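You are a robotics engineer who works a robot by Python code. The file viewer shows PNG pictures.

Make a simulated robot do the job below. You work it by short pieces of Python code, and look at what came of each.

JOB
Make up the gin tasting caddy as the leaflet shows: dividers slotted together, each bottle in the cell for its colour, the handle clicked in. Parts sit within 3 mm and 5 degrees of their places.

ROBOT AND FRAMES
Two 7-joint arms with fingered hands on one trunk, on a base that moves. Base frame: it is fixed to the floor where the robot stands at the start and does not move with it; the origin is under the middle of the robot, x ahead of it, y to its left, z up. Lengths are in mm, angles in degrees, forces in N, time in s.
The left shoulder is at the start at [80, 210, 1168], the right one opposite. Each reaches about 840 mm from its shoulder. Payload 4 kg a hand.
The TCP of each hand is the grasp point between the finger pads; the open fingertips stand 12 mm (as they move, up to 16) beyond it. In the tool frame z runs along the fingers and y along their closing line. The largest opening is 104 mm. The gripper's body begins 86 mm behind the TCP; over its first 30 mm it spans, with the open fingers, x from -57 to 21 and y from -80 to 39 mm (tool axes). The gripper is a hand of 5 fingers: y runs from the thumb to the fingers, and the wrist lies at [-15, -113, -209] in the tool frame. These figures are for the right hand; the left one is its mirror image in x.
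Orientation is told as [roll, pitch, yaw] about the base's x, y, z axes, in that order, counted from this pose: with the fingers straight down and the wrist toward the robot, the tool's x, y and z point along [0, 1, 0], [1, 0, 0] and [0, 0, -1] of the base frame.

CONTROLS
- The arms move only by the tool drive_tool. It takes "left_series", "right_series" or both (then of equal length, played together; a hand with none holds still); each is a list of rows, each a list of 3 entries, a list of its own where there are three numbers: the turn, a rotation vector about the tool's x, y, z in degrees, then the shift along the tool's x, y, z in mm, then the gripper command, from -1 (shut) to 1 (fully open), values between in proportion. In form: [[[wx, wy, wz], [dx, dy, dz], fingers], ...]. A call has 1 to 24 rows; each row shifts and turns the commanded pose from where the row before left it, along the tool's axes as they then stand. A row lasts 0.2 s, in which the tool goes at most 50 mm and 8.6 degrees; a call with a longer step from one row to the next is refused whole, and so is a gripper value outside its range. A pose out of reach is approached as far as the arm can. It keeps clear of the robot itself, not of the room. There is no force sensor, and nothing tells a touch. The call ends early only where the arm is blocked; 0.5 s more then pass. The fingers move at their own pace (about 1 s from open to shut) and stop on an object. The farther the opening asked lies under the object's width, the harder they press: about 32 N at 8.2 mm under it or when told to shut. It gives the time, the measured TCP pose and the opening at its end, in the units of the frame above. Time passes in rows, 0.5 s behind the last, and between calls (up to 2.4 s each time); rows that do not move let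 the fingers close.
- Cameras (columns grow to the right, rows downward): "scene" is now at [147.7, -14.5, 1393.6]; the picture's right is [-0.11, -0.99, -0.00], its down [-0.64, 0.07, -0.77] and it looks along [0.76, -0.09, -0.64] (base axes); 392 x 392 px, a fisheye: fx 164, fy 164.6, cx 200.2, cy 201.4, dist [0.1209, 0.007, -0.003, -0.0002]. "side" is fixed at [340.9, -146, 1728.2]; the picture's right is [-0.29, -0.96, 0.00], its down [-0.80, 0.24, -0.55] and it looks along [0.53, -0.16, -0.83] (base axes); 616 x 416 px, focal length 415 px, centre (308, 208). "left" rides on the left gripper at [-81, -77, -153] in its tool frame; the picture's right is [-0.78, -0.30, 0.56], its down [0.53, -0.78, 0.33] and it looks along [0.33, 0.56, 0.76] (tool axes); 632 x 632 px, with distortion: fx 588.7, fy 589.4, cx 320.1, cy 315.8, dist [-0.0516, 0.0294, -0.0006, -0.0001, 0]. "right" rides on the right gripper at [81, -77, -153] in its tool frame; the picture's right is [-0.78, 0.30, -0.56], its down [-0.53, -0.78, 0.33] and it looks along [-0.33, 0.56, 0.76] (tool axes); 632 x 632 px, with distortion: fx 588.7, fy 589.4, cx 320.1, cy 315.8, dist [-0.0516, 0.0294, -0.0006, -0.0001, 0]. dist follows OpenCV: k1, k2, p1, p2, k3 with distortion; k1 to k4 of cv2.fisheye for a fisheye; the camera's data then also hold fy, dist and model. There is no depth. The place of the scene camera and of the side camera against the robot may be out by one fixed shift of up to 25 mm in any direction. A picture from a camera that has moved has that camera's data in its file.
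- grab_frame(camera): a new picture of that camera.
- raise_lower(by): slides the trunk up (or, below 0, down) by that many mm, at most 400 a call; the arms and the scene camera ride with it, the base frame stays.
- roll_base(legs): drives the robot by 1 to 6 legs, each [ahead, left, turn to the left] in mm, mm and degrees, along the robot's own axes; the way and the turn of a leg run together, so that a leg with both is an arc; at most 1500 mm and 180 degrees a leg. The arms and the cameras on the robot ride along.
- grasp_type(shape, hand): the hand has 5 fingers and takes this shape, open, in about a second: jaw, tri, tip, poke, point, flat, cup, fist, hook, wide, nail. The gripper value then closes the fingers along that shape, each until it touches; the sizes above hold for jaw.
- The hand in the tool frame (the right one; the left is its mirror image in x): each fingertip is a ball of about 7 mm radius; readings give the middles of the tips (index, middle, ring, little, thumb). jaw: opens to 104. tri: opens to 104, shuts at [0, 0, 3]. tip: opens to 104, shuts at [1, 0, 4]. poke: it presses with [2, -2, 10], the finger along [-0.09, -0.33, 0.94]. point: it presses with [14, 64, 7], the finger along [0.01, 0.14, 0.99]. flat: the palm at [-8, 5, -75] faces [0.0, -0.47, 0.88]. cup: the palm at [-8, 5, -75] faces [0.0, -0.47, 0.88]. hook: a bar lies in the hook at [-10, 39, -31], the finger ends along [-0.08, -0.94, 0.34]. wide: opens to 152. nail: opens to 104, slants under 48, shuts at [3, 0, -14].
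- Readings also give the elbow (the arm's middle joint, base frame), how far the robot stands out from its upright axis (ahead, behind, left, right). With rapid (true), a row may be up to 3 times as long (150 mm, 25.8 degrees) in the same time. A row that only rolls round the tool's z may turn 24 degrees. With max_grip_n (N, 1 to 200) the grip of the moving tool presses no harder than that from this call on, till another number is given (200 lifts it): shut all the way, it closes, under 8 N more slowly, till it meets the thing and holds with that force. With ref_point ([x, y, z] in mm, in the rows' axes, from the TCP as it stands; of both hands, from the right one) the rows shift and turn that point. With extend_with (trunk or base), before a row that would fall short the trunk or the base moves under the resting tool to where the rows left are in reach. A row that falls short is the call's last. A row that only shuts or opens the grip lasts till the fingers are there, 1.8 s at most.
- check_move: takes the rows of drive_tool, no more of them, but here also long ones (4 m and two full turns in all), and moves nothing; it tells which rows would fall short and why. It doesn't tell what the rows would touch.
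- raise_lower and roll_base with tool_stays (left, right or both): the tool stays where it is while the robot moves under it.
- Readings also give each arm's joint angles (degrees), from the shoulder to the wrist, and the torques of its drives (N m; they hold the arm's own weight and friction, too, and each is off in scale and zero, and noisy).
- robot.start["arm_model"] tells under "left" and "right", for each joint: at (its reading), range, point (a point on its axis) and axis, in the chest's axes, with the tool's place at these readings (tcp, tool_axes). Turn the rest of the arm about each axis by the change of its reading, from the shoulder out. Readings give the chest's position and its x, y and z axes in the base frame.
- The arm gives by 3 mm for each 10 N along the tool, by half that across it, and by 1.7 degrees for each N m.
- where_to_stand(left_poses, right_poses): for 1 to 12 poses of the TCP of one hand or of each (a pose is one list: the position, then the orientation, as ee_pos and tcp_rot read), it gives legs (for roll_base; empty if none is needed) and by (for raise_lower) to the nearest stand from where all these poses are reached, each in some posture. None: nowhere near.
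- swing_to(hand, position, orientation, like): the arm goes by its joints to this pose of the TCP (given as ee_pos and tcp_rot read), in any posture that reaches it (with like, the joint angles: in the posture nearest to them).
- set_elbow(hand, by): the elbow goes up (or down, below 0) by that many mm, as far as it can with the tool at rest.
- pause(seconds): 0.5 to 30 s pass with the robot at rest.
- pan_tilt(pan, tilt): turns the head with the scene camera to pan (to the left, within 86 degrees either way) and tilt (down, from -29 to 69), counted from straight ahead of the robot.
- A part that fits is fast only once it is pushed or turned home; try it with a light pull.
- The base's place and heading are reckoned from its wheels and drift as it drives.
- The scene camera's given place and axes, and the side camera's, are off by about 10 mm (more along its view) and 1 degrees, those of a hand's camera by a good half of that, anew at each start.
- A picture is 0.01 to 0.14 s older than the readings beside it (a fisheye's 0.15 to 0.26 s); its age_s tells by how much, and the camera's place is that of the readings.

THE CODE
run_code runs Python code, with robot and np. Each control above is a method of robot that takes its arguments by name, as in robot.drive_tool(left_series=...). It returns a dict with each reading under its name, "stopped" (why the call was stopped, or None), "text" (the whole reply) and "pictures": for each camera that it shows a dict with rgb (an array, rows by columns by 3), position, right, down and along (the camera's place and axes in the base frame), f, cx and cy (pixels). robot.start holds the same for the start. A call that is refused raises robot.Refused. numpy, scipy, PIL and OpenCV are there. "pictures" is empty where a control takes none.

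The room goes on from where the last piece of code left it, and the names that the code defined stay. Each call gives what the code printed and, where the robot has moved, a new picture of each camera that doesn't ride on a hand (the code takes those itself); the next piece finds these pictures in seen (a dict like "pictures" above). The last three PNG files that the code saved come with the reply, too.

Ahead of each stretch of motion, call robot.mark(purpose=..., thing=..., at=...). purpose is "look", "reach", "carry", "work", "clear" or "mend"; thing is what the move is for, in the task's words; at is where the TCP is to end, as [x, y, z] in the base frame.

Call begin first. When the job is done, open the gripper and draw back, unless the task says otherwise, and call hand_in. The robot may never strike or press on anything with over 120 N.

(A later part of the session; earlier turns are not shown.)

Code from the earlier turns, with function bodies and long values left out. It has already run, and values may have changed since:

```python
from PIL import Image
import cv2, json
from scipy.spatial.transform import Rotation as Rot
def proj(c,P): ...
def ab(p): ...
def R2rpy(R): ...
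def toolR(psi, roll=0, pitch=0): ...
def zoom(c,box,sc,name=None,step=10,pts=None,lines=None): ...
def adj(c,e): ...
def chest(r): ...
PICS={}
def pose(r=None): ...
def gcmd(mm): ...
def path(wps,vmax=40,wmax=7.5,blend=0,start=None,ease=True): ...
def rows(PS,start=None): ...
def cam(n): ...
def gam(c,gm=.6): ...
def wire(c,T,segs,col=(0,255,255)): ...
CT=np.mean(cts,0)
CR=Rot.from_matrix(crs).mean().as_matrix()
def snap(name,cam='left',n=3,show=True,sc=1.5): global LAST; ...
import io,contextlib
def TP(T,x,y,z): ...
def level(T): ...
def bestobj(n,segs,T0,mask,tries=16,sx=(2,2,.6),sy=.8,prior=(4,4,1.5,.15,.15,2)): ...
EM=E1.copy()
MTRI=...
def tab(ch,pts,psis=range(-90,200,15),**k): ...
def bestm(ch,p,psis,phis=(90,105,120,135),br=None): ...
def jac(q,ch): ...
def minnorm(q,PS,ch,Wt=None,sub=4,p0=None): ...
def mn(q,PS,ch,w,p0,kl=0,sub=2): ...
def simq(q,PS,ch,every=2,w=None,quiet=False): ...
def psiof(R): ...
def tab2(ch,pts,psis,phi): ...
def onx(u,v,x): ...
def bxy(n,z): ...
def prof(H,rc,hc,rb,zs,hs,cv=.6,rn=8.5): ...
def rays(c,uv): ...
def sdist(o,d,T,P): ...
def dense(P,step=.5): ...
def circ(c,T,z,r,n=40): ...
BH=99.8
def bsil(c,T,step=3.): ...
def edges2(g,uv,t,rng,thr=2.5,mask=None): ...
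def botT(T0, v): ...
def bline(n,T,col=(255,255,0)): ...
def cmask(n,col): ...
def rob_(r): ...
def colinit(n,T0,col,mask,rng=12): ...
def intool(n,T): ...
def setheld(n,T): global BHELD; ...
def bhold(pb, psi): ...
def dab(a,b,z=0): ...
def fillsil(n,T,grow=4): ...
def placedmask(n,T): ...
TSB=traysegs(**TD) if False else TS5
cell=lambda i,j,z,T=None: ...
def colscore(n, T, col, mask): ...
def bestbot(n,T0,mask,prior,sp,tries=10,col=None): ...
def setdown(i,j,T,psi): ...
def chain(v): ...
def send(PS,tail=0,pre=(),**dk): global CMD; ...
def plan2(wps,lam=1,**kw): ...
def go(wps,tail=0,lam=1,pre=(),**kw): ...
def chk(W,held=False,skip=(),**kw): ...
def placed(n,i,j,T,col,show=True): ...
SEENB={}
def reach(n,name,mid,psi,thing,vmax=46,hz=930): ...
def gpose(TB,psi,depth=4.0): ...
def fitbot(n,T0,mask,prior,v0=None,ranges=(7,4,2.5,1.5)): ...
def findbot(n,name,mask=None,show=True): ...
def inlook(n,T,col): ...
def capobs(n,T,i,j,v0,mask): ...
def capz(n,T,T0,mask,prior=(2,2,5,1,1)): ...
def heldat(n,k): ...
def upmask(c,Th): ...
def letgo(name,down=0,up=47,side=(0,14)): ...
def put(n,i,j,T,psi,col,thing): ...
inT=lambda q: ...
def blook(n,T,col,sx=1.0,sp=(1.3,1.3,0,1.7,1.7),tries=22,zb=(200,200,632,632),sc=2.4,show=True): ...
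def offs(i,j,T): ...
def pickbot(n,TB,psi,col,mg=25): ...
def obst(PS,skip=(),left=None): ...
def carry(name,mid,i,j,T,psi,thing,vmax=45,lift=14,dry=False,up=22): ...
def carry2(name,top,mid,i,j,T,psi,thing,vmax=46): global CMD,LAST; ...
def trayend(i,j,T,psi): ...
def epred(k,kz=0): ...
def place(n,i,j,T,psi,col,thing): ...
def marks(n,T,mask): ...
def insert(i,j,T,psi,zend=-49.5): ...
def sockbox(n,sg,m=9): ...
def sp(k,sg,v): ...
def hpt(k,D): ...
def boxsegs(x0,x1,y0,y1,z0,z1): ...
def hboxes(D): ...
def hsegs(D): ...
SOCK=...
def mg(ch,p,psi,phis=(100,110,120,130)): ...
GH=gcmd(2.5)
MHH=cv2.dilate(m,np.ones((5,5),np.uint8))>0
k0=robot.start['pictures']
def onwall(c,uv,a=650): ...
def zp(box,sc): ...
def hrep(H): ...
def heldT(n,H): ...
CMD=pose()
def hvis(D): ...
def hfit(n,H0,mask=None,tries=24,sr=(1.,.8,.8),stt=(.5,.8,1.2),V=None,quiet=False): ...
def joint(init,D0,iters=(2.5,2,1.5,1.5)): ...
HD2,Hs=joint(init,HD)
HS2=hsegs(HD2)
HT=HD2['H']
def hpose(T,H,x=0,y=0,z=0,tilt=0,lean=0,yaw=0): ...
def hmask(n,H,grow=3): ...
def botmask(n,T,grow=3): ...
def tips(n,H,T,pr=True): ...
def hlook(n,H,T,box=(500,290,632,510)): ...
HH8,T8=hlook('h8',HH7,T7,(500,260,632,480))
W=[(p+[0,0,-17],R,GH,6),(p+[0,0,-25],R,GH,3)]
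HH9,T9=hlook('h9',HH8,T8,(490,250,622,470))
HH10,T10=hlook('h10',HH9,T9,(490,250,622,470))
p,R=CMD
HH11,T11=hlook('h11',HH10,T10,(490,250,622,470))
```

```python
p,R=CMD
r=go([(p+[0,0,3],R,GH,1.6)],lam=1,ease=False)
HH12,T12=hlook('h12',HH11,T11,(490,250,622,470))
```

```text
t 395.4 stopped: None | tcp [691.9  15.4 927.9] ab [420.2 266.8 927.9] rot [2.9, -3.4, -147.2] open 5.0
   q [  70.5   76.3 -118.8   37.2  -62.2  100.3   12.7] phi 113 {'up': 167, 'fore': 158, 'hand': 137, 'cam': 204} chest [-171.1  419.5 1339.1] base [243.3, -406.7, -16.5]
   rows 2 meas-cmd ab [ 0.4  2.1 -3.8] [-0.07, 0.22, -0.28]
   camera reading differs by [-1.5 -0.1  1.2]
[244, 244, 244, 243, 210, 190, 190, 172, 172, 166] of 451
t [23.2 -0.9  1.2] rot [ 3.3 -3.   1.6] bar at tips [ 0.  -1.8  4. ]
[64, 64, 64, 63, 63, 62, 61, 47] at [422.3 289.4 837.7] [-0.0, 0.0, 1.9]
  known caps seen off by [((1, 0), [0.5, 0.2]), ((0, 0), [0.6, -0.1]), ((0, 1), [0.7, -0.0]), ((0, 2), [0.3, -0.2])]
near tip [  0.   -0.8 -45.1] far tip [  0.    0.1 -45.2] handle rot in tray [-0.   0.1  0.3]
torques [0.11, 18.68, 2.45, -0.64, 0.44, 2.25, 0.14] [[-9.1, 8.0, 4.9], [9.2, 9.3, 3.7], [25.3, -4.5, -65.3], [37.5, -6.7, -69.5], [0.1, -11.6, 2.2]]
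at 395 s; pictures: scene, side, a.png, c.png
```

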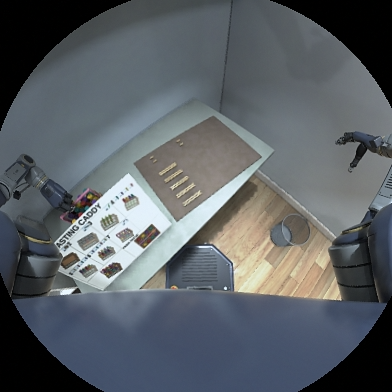

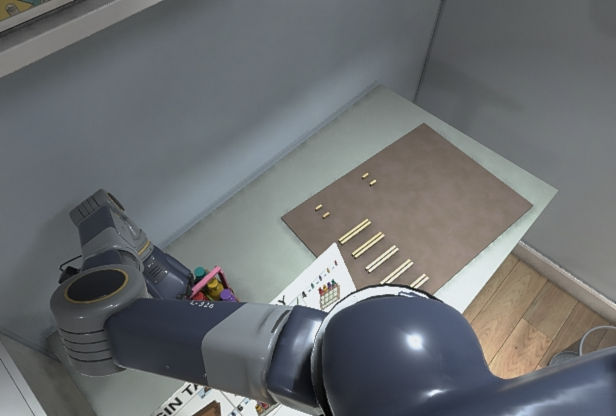

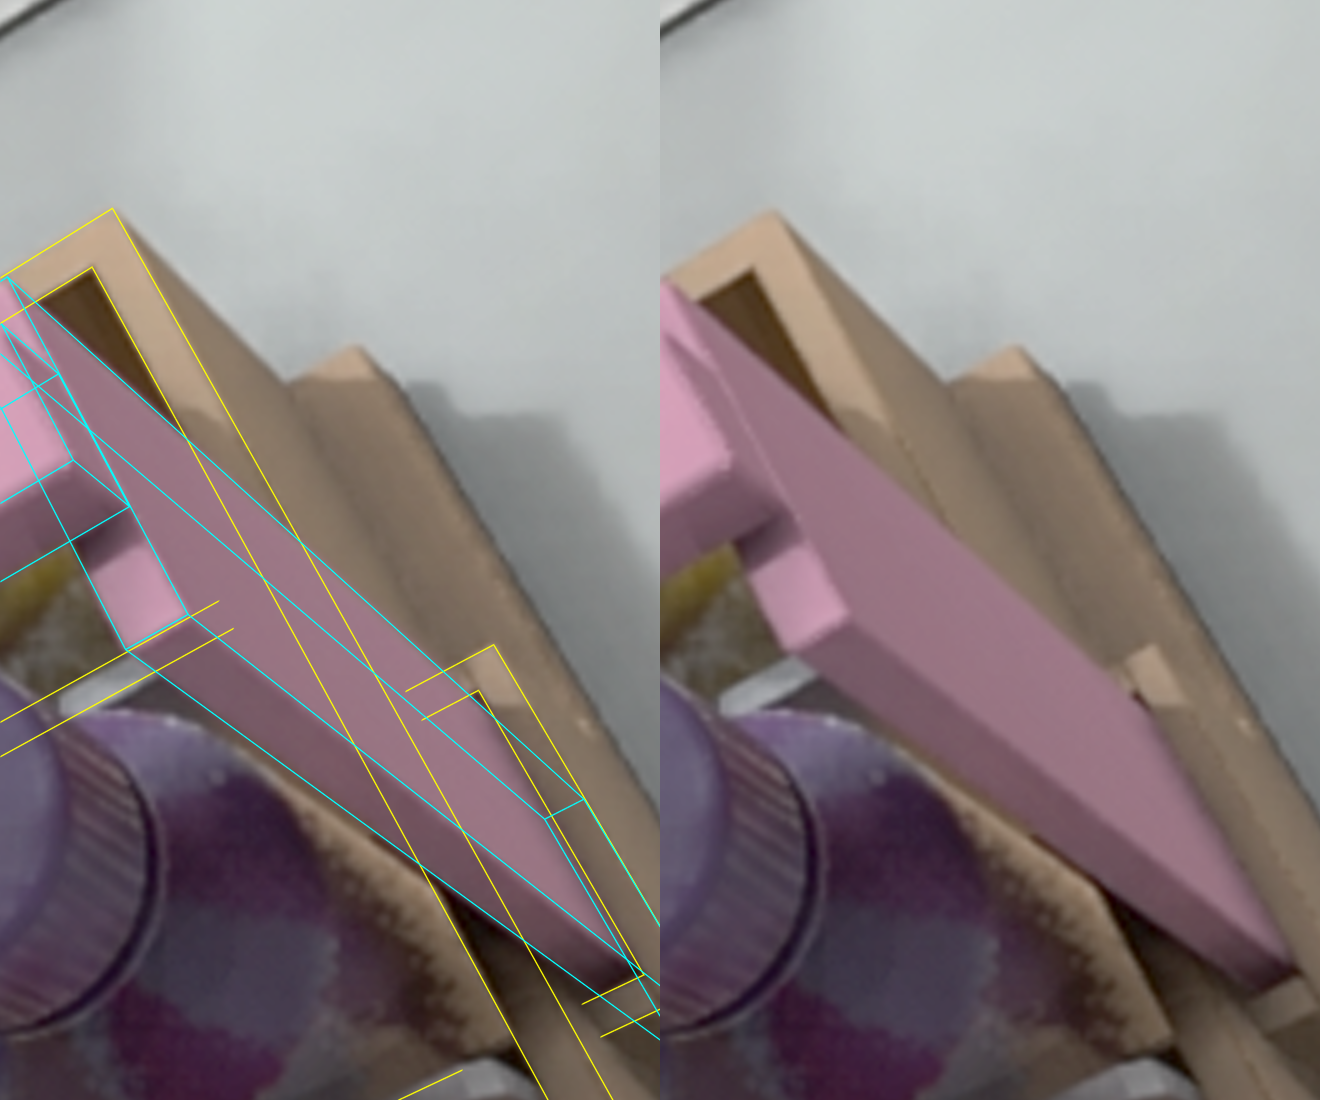

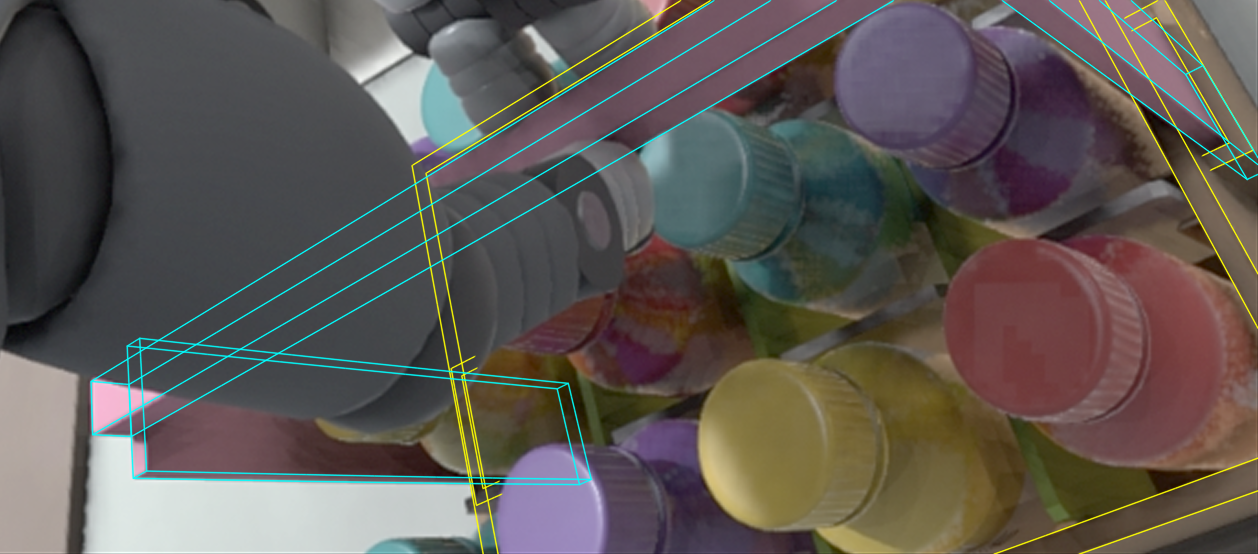

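```python
TF=level(T12)
def camat(p,R):
    c=dict(PICS['h12']); c['position']=p+R@CT; c['right'],c['down'],c['along']=(R@CR).T; c['read']=dict(LAST); c['read']['left_ee_pos']=list(p); c['read']['left_tcp_rot']=list(R2rpy(R)); return adj(c,EM)
mo=MTRI|MHH
res=[]
ch=chest(LAST); q0=np.array(LAST['left_joint angles'])
for x in (-90,-60,-30,0):
  for y in (-20,10,40):
    for z in (210,250,290):
      for psi in (140,160,182):
        for pit in (0,10):
          p=TP(TF,x,y,z); R=toolR(psi,0,pit); c=camat(p,R); n=0
          for (i,j) in SEENB:
              uv=circ(c,(np.eye(3),cell(i,j,-45,TF)),BH-1,13); n+=(((uv>4)&(uv<627)).all(1)&~mo[np.clip(uv[:,1],0,631).astype(int),np.clip(uv[:,0],0,631).astype(int)]).mean()
          res.append((round(n,1),x,y,z,psi,pit))
res.sort(reverse=True); print(res[:25])
```

```text
[(np.float64(12.0), 0, 10, 290, 140, 10), (np.float64(11.9), 0, 40, 290, 160, 10), (np.float64(11.9), 0, 40, 290, 140, 0), (np.float64(11.9), 0, 10, 290, 160, 10), (np.float64(11.9), -30, 10, 290, 140, 10), (np.float64(11.8), 0, 40, 290, 182, 10), (np.float64(11.8), 0, 40, 290, 160, 0), (np.float64(11.8), 0, 40, 250, 182, 0), (np.float64(11.8), 0, 10, 290, 182, 10), (np.float64(11.6), 0, 40, 290, 182, 0), (np.float64(11.6), 0, 10, 250, 182, 10), (np.float64(11.6), 0, -20, 250, 140, 10), (np.float64(11.6), -30, 10, 290, 182, 0), (np.float64(11.6), -30, -20, 290, 182, 10), (np.float64(11.5), 0, 10, 250, 160, 10), (np.float64(11.5), 0, 10, 250, 140, 10), (np.float64(11.5), 0, 10, 250, 140, 0), (np.float64(11.5), 0, -20, 290, 140, 10), (np.float64(11.4), -30, 40, 290, 182, 0), (np.float64(11.4), -30, -20, 290, 160, 10), (np.float64(11.4), -30, -20, 290, 140, 10), (np.float64(11.3), 0, 40, 250, 182, 10), (np.float64(11.3), 0, 10, 290, 140, 0), (np.float64(11.3), 0,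 -20, 290, 182, 10), (np.float64(11.3), 0, -20, 290, 160, 10)]
at 395 s; pictures: none, as the robot has not moved
```

```python
p,R=CMD; pe=p+[0,0,-4.5]
for (x,y,z,psi,pit) in [(0,10,250,182,10),(0,20,260,178,8),(0,10,270,170,10),(0,10,290,160,10)]:
    pf=TP(TF,x,y,z); Rf=toolR(psi,0,pit)
    W=[(pe+[0,0,32],R,1.0,18),(pf,Rf,1.0,36)]
    PS=path(W,start=(pe,R),blend=.7); qq,w=simq(q0,PS,ch,quiet=True)
    print(len(PS),np.round(qq),w,'wrist',ab(pf+Rf@np.array([15,-113,-209.])),'cam',ab(pf+Rf@np.array([-81,-77,-153.])),robot.check_move(left_series=rows(PS,CMD))['text'].split('\n')[0])
```

```text
7 [  80.   99. -109.   68.  -60.   99.   31.] {'m': 13, 'up': 172, 'fore': 164, 'hand': 133, 'cam': 205, 'dq': 8, 'j4': 39} wrist [ 507.7  301.4 1313.1] cam [ 478.7  206.4 1251.7] every row is in reach
7 [  77.   99. -110.   63.  -60.  104.   26.] {'m': 11, 'up': 173, 'fore': 164, 'hand': 134, 'cam': 205, 'dq': 6, 'j4': 39} wrist [ 524.5  306.6 1320.4] cam [ 500.   209.7 1259.9] every row is in reach
7 [  80.  101. -108.   70.  -63.  103.   22.] {'m': 12, 'up': 173, 'fore': 164, 'hand': 133, 'cam': 205, 'dq': 8, 'j4': 39} wrist [ 503.5  316.9 1333.1] cam [ 494.8  217.9 1271.7] every row is in reach
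8 [  79.  104. -106.   71.  -65.  106.   14.] {'m': 9, 'up': 172, 'fore': 164, 'hand': 133, 'cam': 205, 'dq': 7, 'j4': 39} wrist [ 497.6  328.8 1353.1] cam [ 506.2  229.8 1291.7] every row is in reach
at 395 s; pictures: scene, side
```

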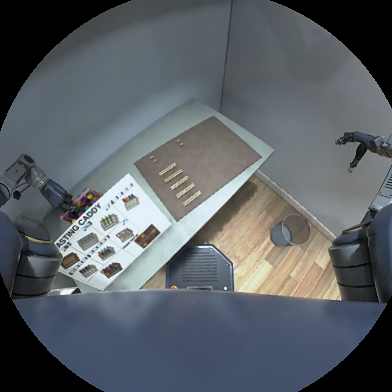

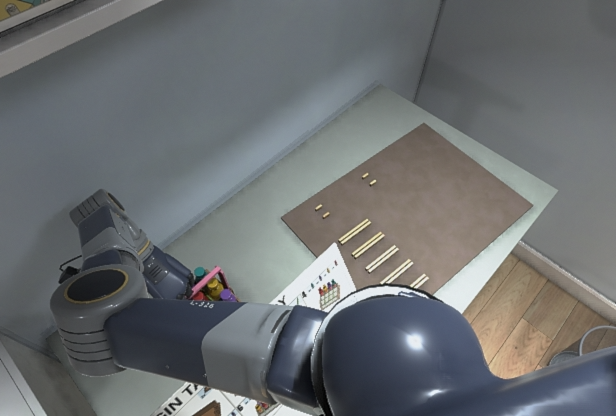

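```python
p,R=CMD; pe=p+[0,0,-4.0]; pf=TP(TF,0,20,260); Rf=toolR(178,0,8)
robot.mark(purpose='clear',thing='handle',at=[float(x) for x in pf])
PS=[(pe,R,GH),(pe,R,gcmd(34))]+path([(pe+[0,0,32],R,1.0,18),(pf,Rf,1.0,36)],start=(pe,R),blend=.7)
r=send(PS)
snap('f0',show=False)
zoom(gam(PICS['f0'],.7),(0,0,632,632),1.7,'a.png');
zoom(gam(PICS['f0'],.7),(280,280,632,632),3,'b.png',lines=wire(cam('f0'),TF,TSB[:8]+SOCK,(255,255,0))+wire(cam('f0'),(TF[0],TP(TF,0,0,HT-45.2)),HS2));
```

```text
t 398.8 stopped: None | tcp [ 723.9    3.  1096.8] ab [ 442.2  293.1 1096.8] rot [0.2, 8.0, -153.2] open 96.9
   q [  76.6   99.9 -112.    62.7  -58.3  101.9   24.7] phi 114 {'up': 275, 'fore': 284, 'hand': 181, 'cam': 281} chest [-171.3  419.6 1342.2] base [243.3, -406.6, -16.5]
   rows 9 meas-cmd ab [-0.   4.4 -0.9] [-0.18, -0.09, -0.23]
at 399 s; pictures: scene, side, a.png, b.png
```

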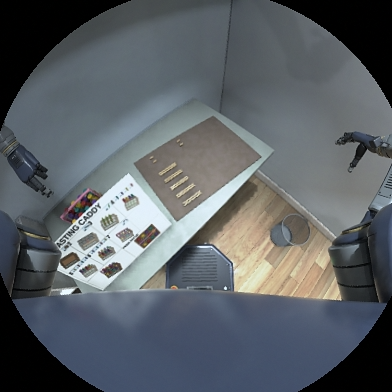

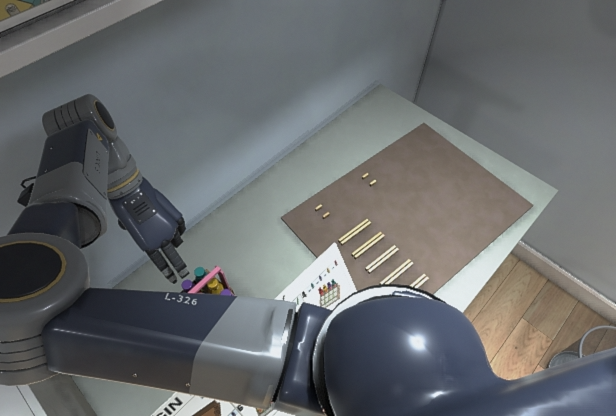

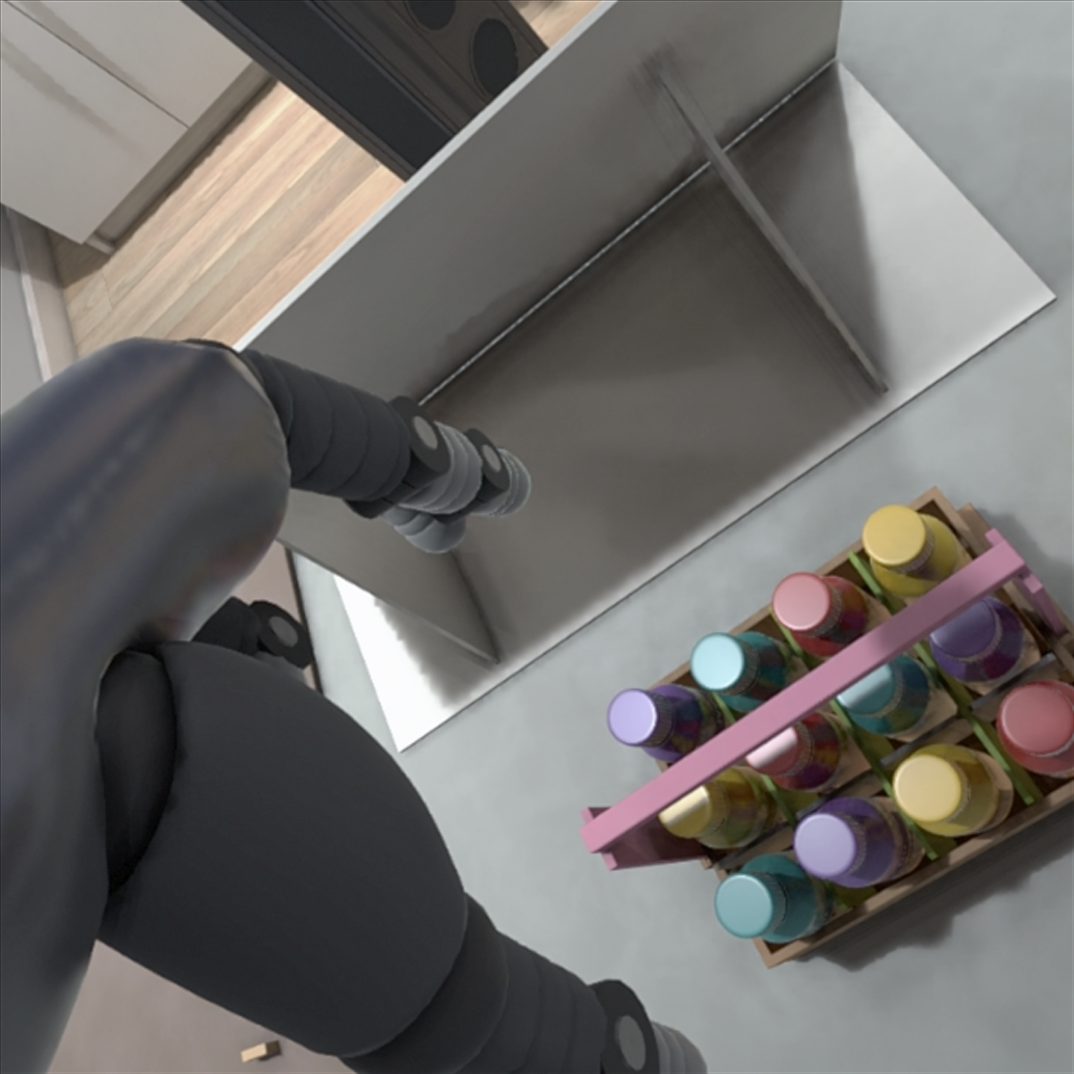

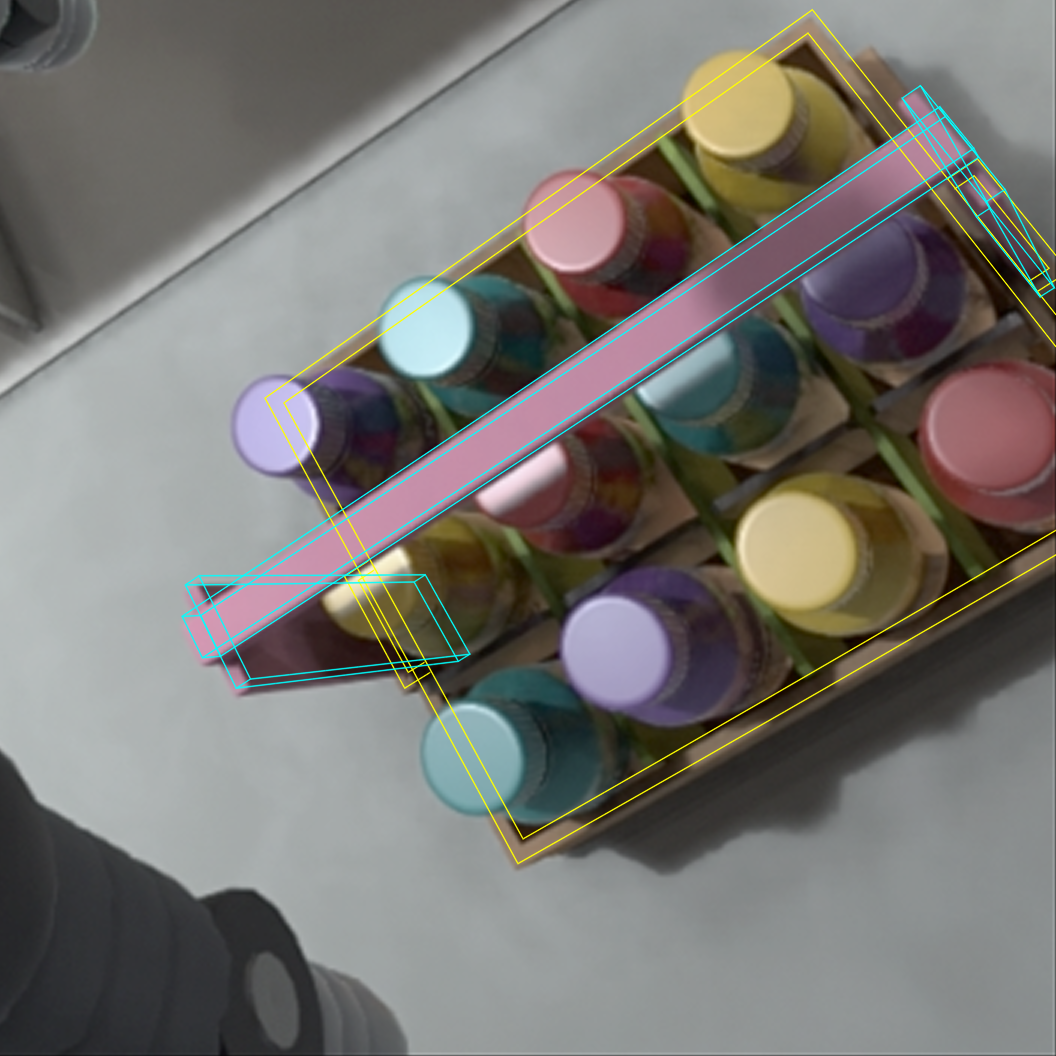

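```python
n='f0'; c=cam(n); Th=(TF[0],TP(TF,0,0,HT-45.2)); p,R=pose(PICS[n]['read']); Hh=(R.T@Th[0],R.T@(Th[1]-p))
mh=hmask(n,Hh,4); m0=np.zeros((632,632),bool)
Tf=bestobj(n,TSB+SOCK,TF,mh|botmask(n,TF,4),tries=20,sx=(1.2,1.2,.7),sy=.4,prior=(5,5,1.5,.05,.05,1.0))
Thf=bestobj(n,hvis(HD2)[3],(Tf[0],TP(Tf,0,0,HT-45.2)),botmask(n,Tf,0)&~mh,tries=10,sx=(.5,.5,.5),sy=.2,prior=(2,2,2,.3,.3,.5))
print('handle vs place',Tf[0].T@(Thf[1]-TP(Tf,0,0,HT-45)),Rot.from_matrix(Tf[0].T@Thf[0]).as_rotvec(degrees=True))
L=[]
for j in range(3):
  for i in range(4):
    ref=np.median([o[1] for o in SEENB[(i,j)][-4:]],0); T0=(np.eye(3),cell(i,j,-45,Tf)+Tf[0]@np.r_[ref,0])
    up=np.zeros((632,632),np.uint8); cv2.fillConvexPoly(up,cv2.convexHull(np.round(np.vstack([circ(c,T0,84,15),circ(c,T0,BH+1,15)])).astype(np.int32)),1)
    with contextlib.redirect_stdout(io.StringIO()): Tb=bestbot(n,T0,mh|(up==0),(2,2,.3,.2,.2),(1.,1.,0,0,0),8)
    d=(Tf[0].T@(Tb[1]+Tb[0][:,2]*85-cell(i,j,-45,Tf)))[:2]; print((i,j),'now',d,round(float(np.linalg.norm(d)),1),'before',ref); L+=bline(n,Tb)
zoom(gam(PICS[n],.7),(330,270,632,590),3.4,'a.png',lines=L+wire(c,Tf,TSB[:8],(255,255,0)));
print(list(PICS)[:14])
```

```text
[177, 177, 177, 177, 177, 176, 176, 176] at [423.3 290.8 837.5] [0.0, 0.0, 1.86]
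[263, 263, 263, 263, 263, 263, 263, 263] at [423.1 290.3 928.7] [0.0, -0.16, 2.27]
handle vs place [-0.5 -0.2  0.3] [ 0.  -0.2  0.4]
(0, 0) now [-1.5  0.2] 1.5 before [-1.3 -0.2]
(1, 0) now [0.7 0.4] 0.8 before [0.7 0.1]
(2, 0) now [ 1.4 -0.7] 1.6 before [ 1.4 -1.2]
(3, 0) now [-0.6  2.4] 2.5 before [-1.2  2.1]
(0, 1) now [-0.2  0.2] 0.3 before [0. 1.]
(1, 1) now [-1.3 -1.5] 2.0 before [-1.2 -1.1]
(2, 1) now [ 0.2 -1.2] 1.2 before [-0.6 -0.7]
Traceback (most recent call last):
  File "code244", line 11, in <module>
    with contextlib.redirect_stdout(io.StringIO()): Tb=bestbot(n,T0,mh|(up==0),(2,2,.3,.2,.2),(1.,1.,0,0,0),8)
                                                       ~~~~~~~^^^^^^^^^^^^^^^^^^^^^^^^^^^^^^^^^^^^^^^^^^^^^^^^
  File "code147", line 16, in bestbot
    res.sort(key=lambda x:-x[2]); b=res[0]; print('  bottle fit',[round(x[2]) for x in res[:8]],'of',b[3],'v',np.round(b[1],1).tolist()); return b[0]
                                    ~~~^^^
IndexError: list index out of range
at 399 s; pictures: none, as the robot has not moved
```

```python
L=[]; mh2=hmask(n,(R.T@Thf[0],R.T@(Thf[1]-p)),2)
mb=np.zeros((632,632),np.uint8); b=hboxes(HD2)[0]; C=np.array([(x,y,z) for x in b[:2] for y in b[2:4] for z in b[4:]],float)
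cv2.fillConvexPoly(mb,cv2.convexHull(np.round(proj(c,C@Thf[0].T+Thf[1])).astype(np.int32)),1); mb=cv2.dilate(mb,np.ones((5,5),np.uint8))>0
for j in range(3):
  for i in range(4):
    ref=np.median([o[1] for o in SEENB[(i,j)][-4:]],0); T0=(np.eye(3),cell(i,j,-45,Tf)+Tf[0]@np.r_[ref,0])
    up=np.zeros((632,632),np.uint8); cv2.fillConvexPoly(up,cv2.convexHull(np.round(np.vstack([circ(c,T0,84,15),circ(c,T0,BH+1,15)])).astype(np.int32)),1)
    try:
        with contextlib.redirect_stdout(io.StringIO()): Tb=bestbot(n,T0,mb|(up==0),(3,3,.3,.2,.2),(1.,1.,0,0,0),12)
    except Exception as e: print((i,j),'hidden'); continue
    d=(Tf[0].T@(Tb[1]+Tb[0][:,2]*85-cell(i,j,-45,Tf)))[:2]; print((i,j),'now',d,round(float(np.linalg.norm(d)),1),'before',ref); L+=bline(n,Tb)
zoom(gam(PICS[n],.7),(330,270,632,590),3.4,'a.png',lines=L+wire(c,Tf,TSB[:8],(255,255,0)));
Image.fromarray(k0['side']['rgb']).crop((290,320,380,400)).resize((900,800),Image.BICUBIC).save('b.png')
sc_=robot.grab_frame(camera='scene')['pictures']['scene']
Image.fromarray(sc_['rgb']).crop((45,165,185,300)).resize((980,945),Image.BICUBIC).save('c.png')
print(list(PICS)[:14])
```

```text
(0, 0) now [-1.5  0.2] 1.5 before [-1.3 -0.2]
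(1, 0) now [0.7 0.4] 0.8 before [0.7 0.1]
(2, 0) now [ 1.5 -0.8] 1.7 before [ 1.4 -1.2]
(3, 0) now [-0.5  2.4] 2.5 before [-1.2  2.1]
(0, 1) now [-0.1  0.6] 0.6 before [0. 1.]
(1, 1) now [-1.3 -1.4] 1.9 before [-1.2 -1.1]
(2, 1) now [-0.8  0. ] 0.8 before [-0.6 -0.7]
(3, 1) now [0.7 1.9] 2.0 before [0.4 1.1]
(0, 2) now [-0.   1.3] 1.3 before [-0.   1.5]
(1, 2) now [0.8 1.4] 1.6 before [1.1 1.8]
(2, 2) now [0.7 1.7] 1.8 before [0.5 2.3]
(3, 2) now [1. 2.] 2.3 before [2.1 1.1]
['h0', 'c3', 'h1', 'h2', 'h3', 'h4', 'h5', 'h6', 'h7', 'h8', 'L0', 'h9', 'h10', 'h11']
at 401 s; pictures: a.png, b.png, c.png
```

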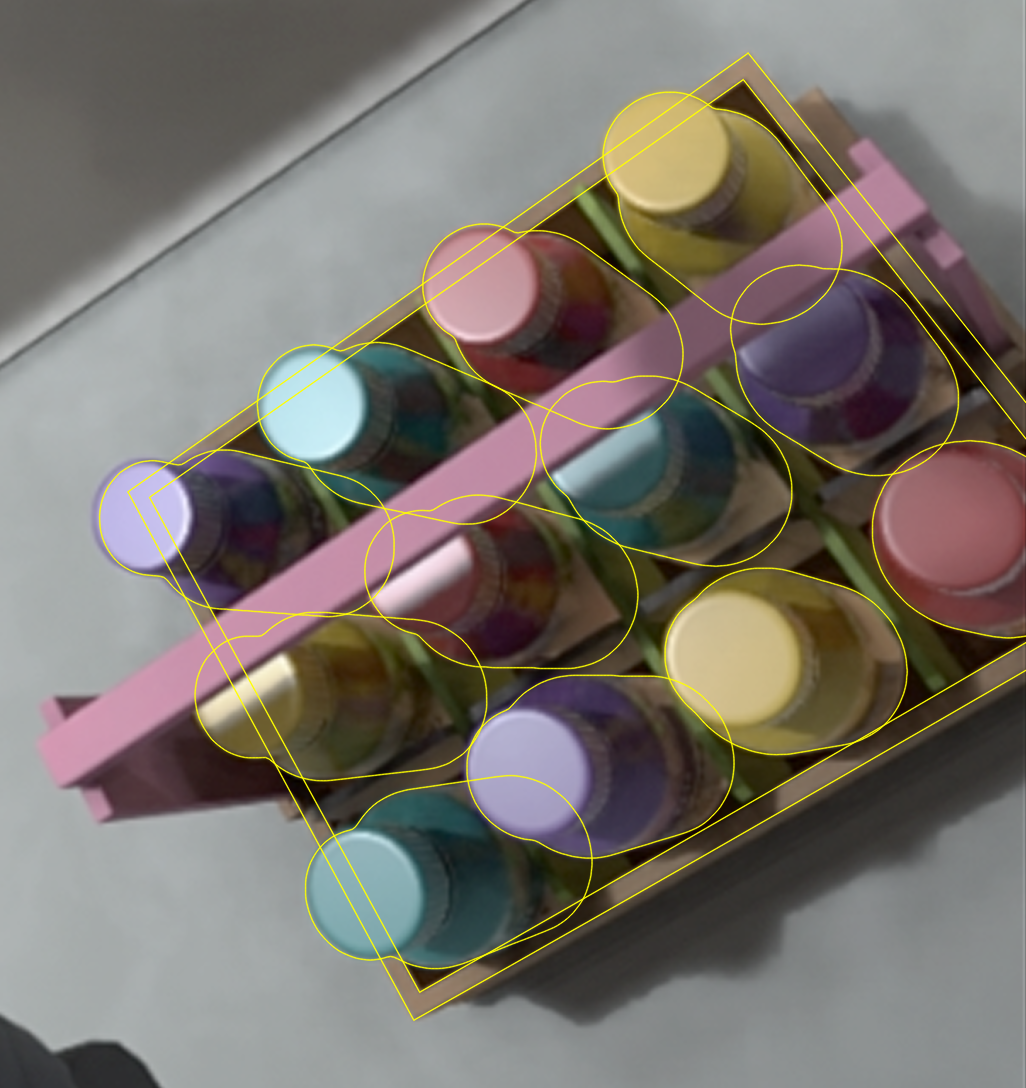

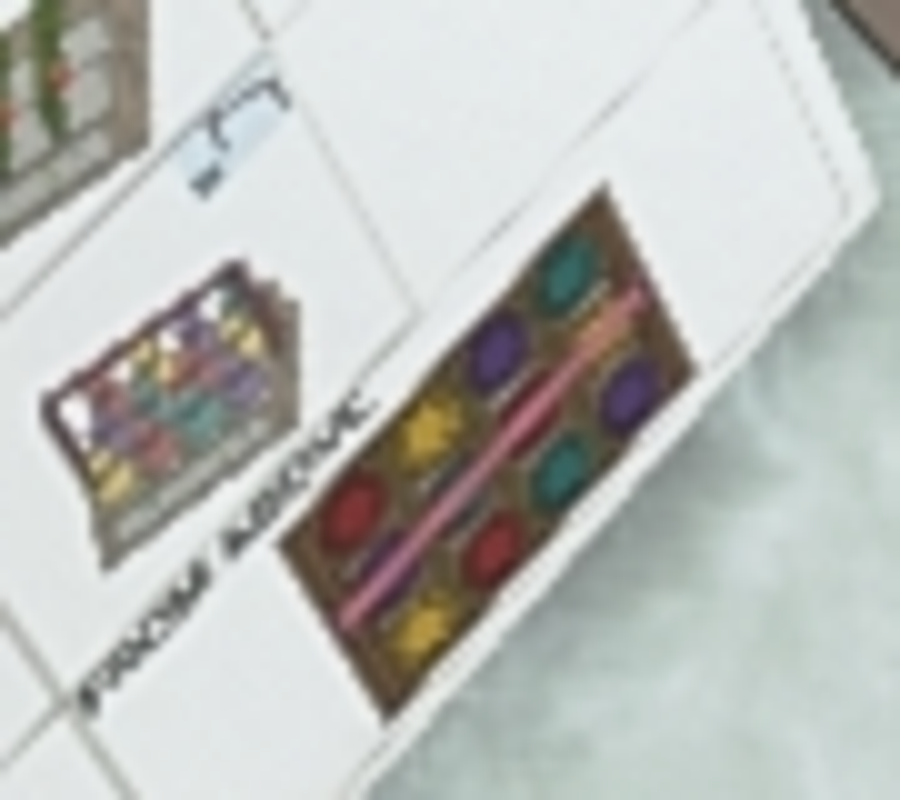

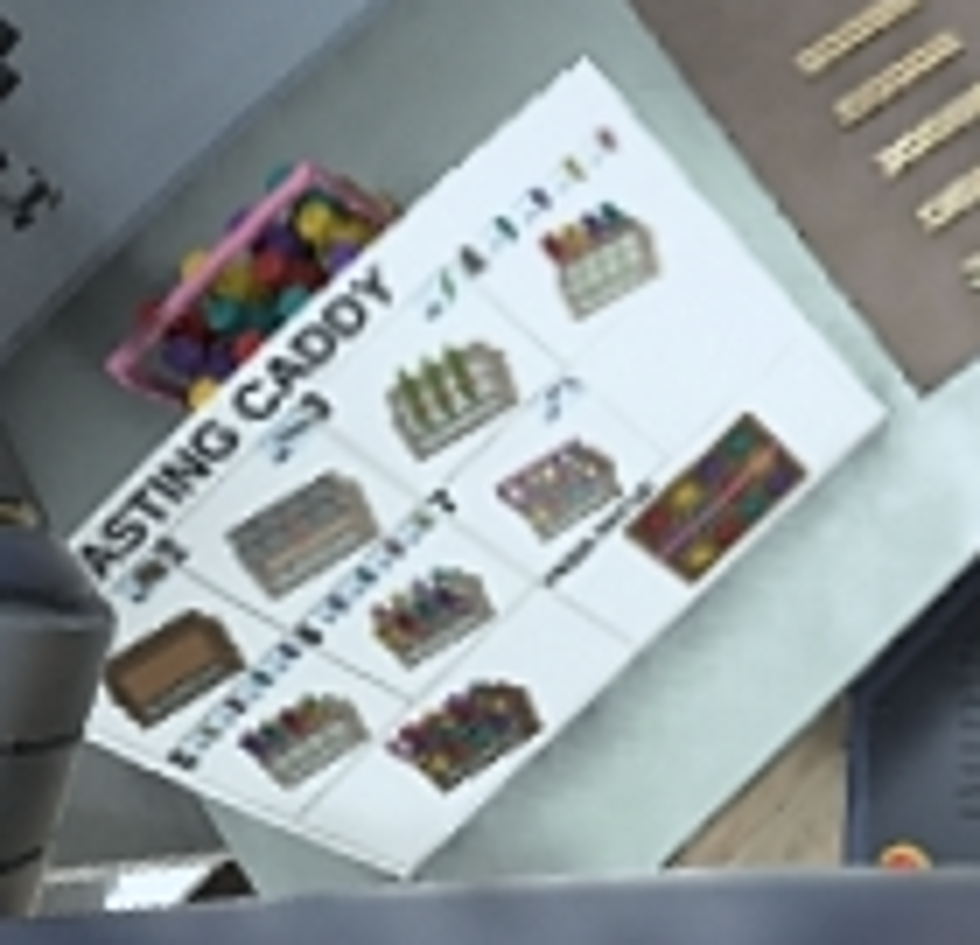

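Request:
hand_in()

```text
Handed in.
```

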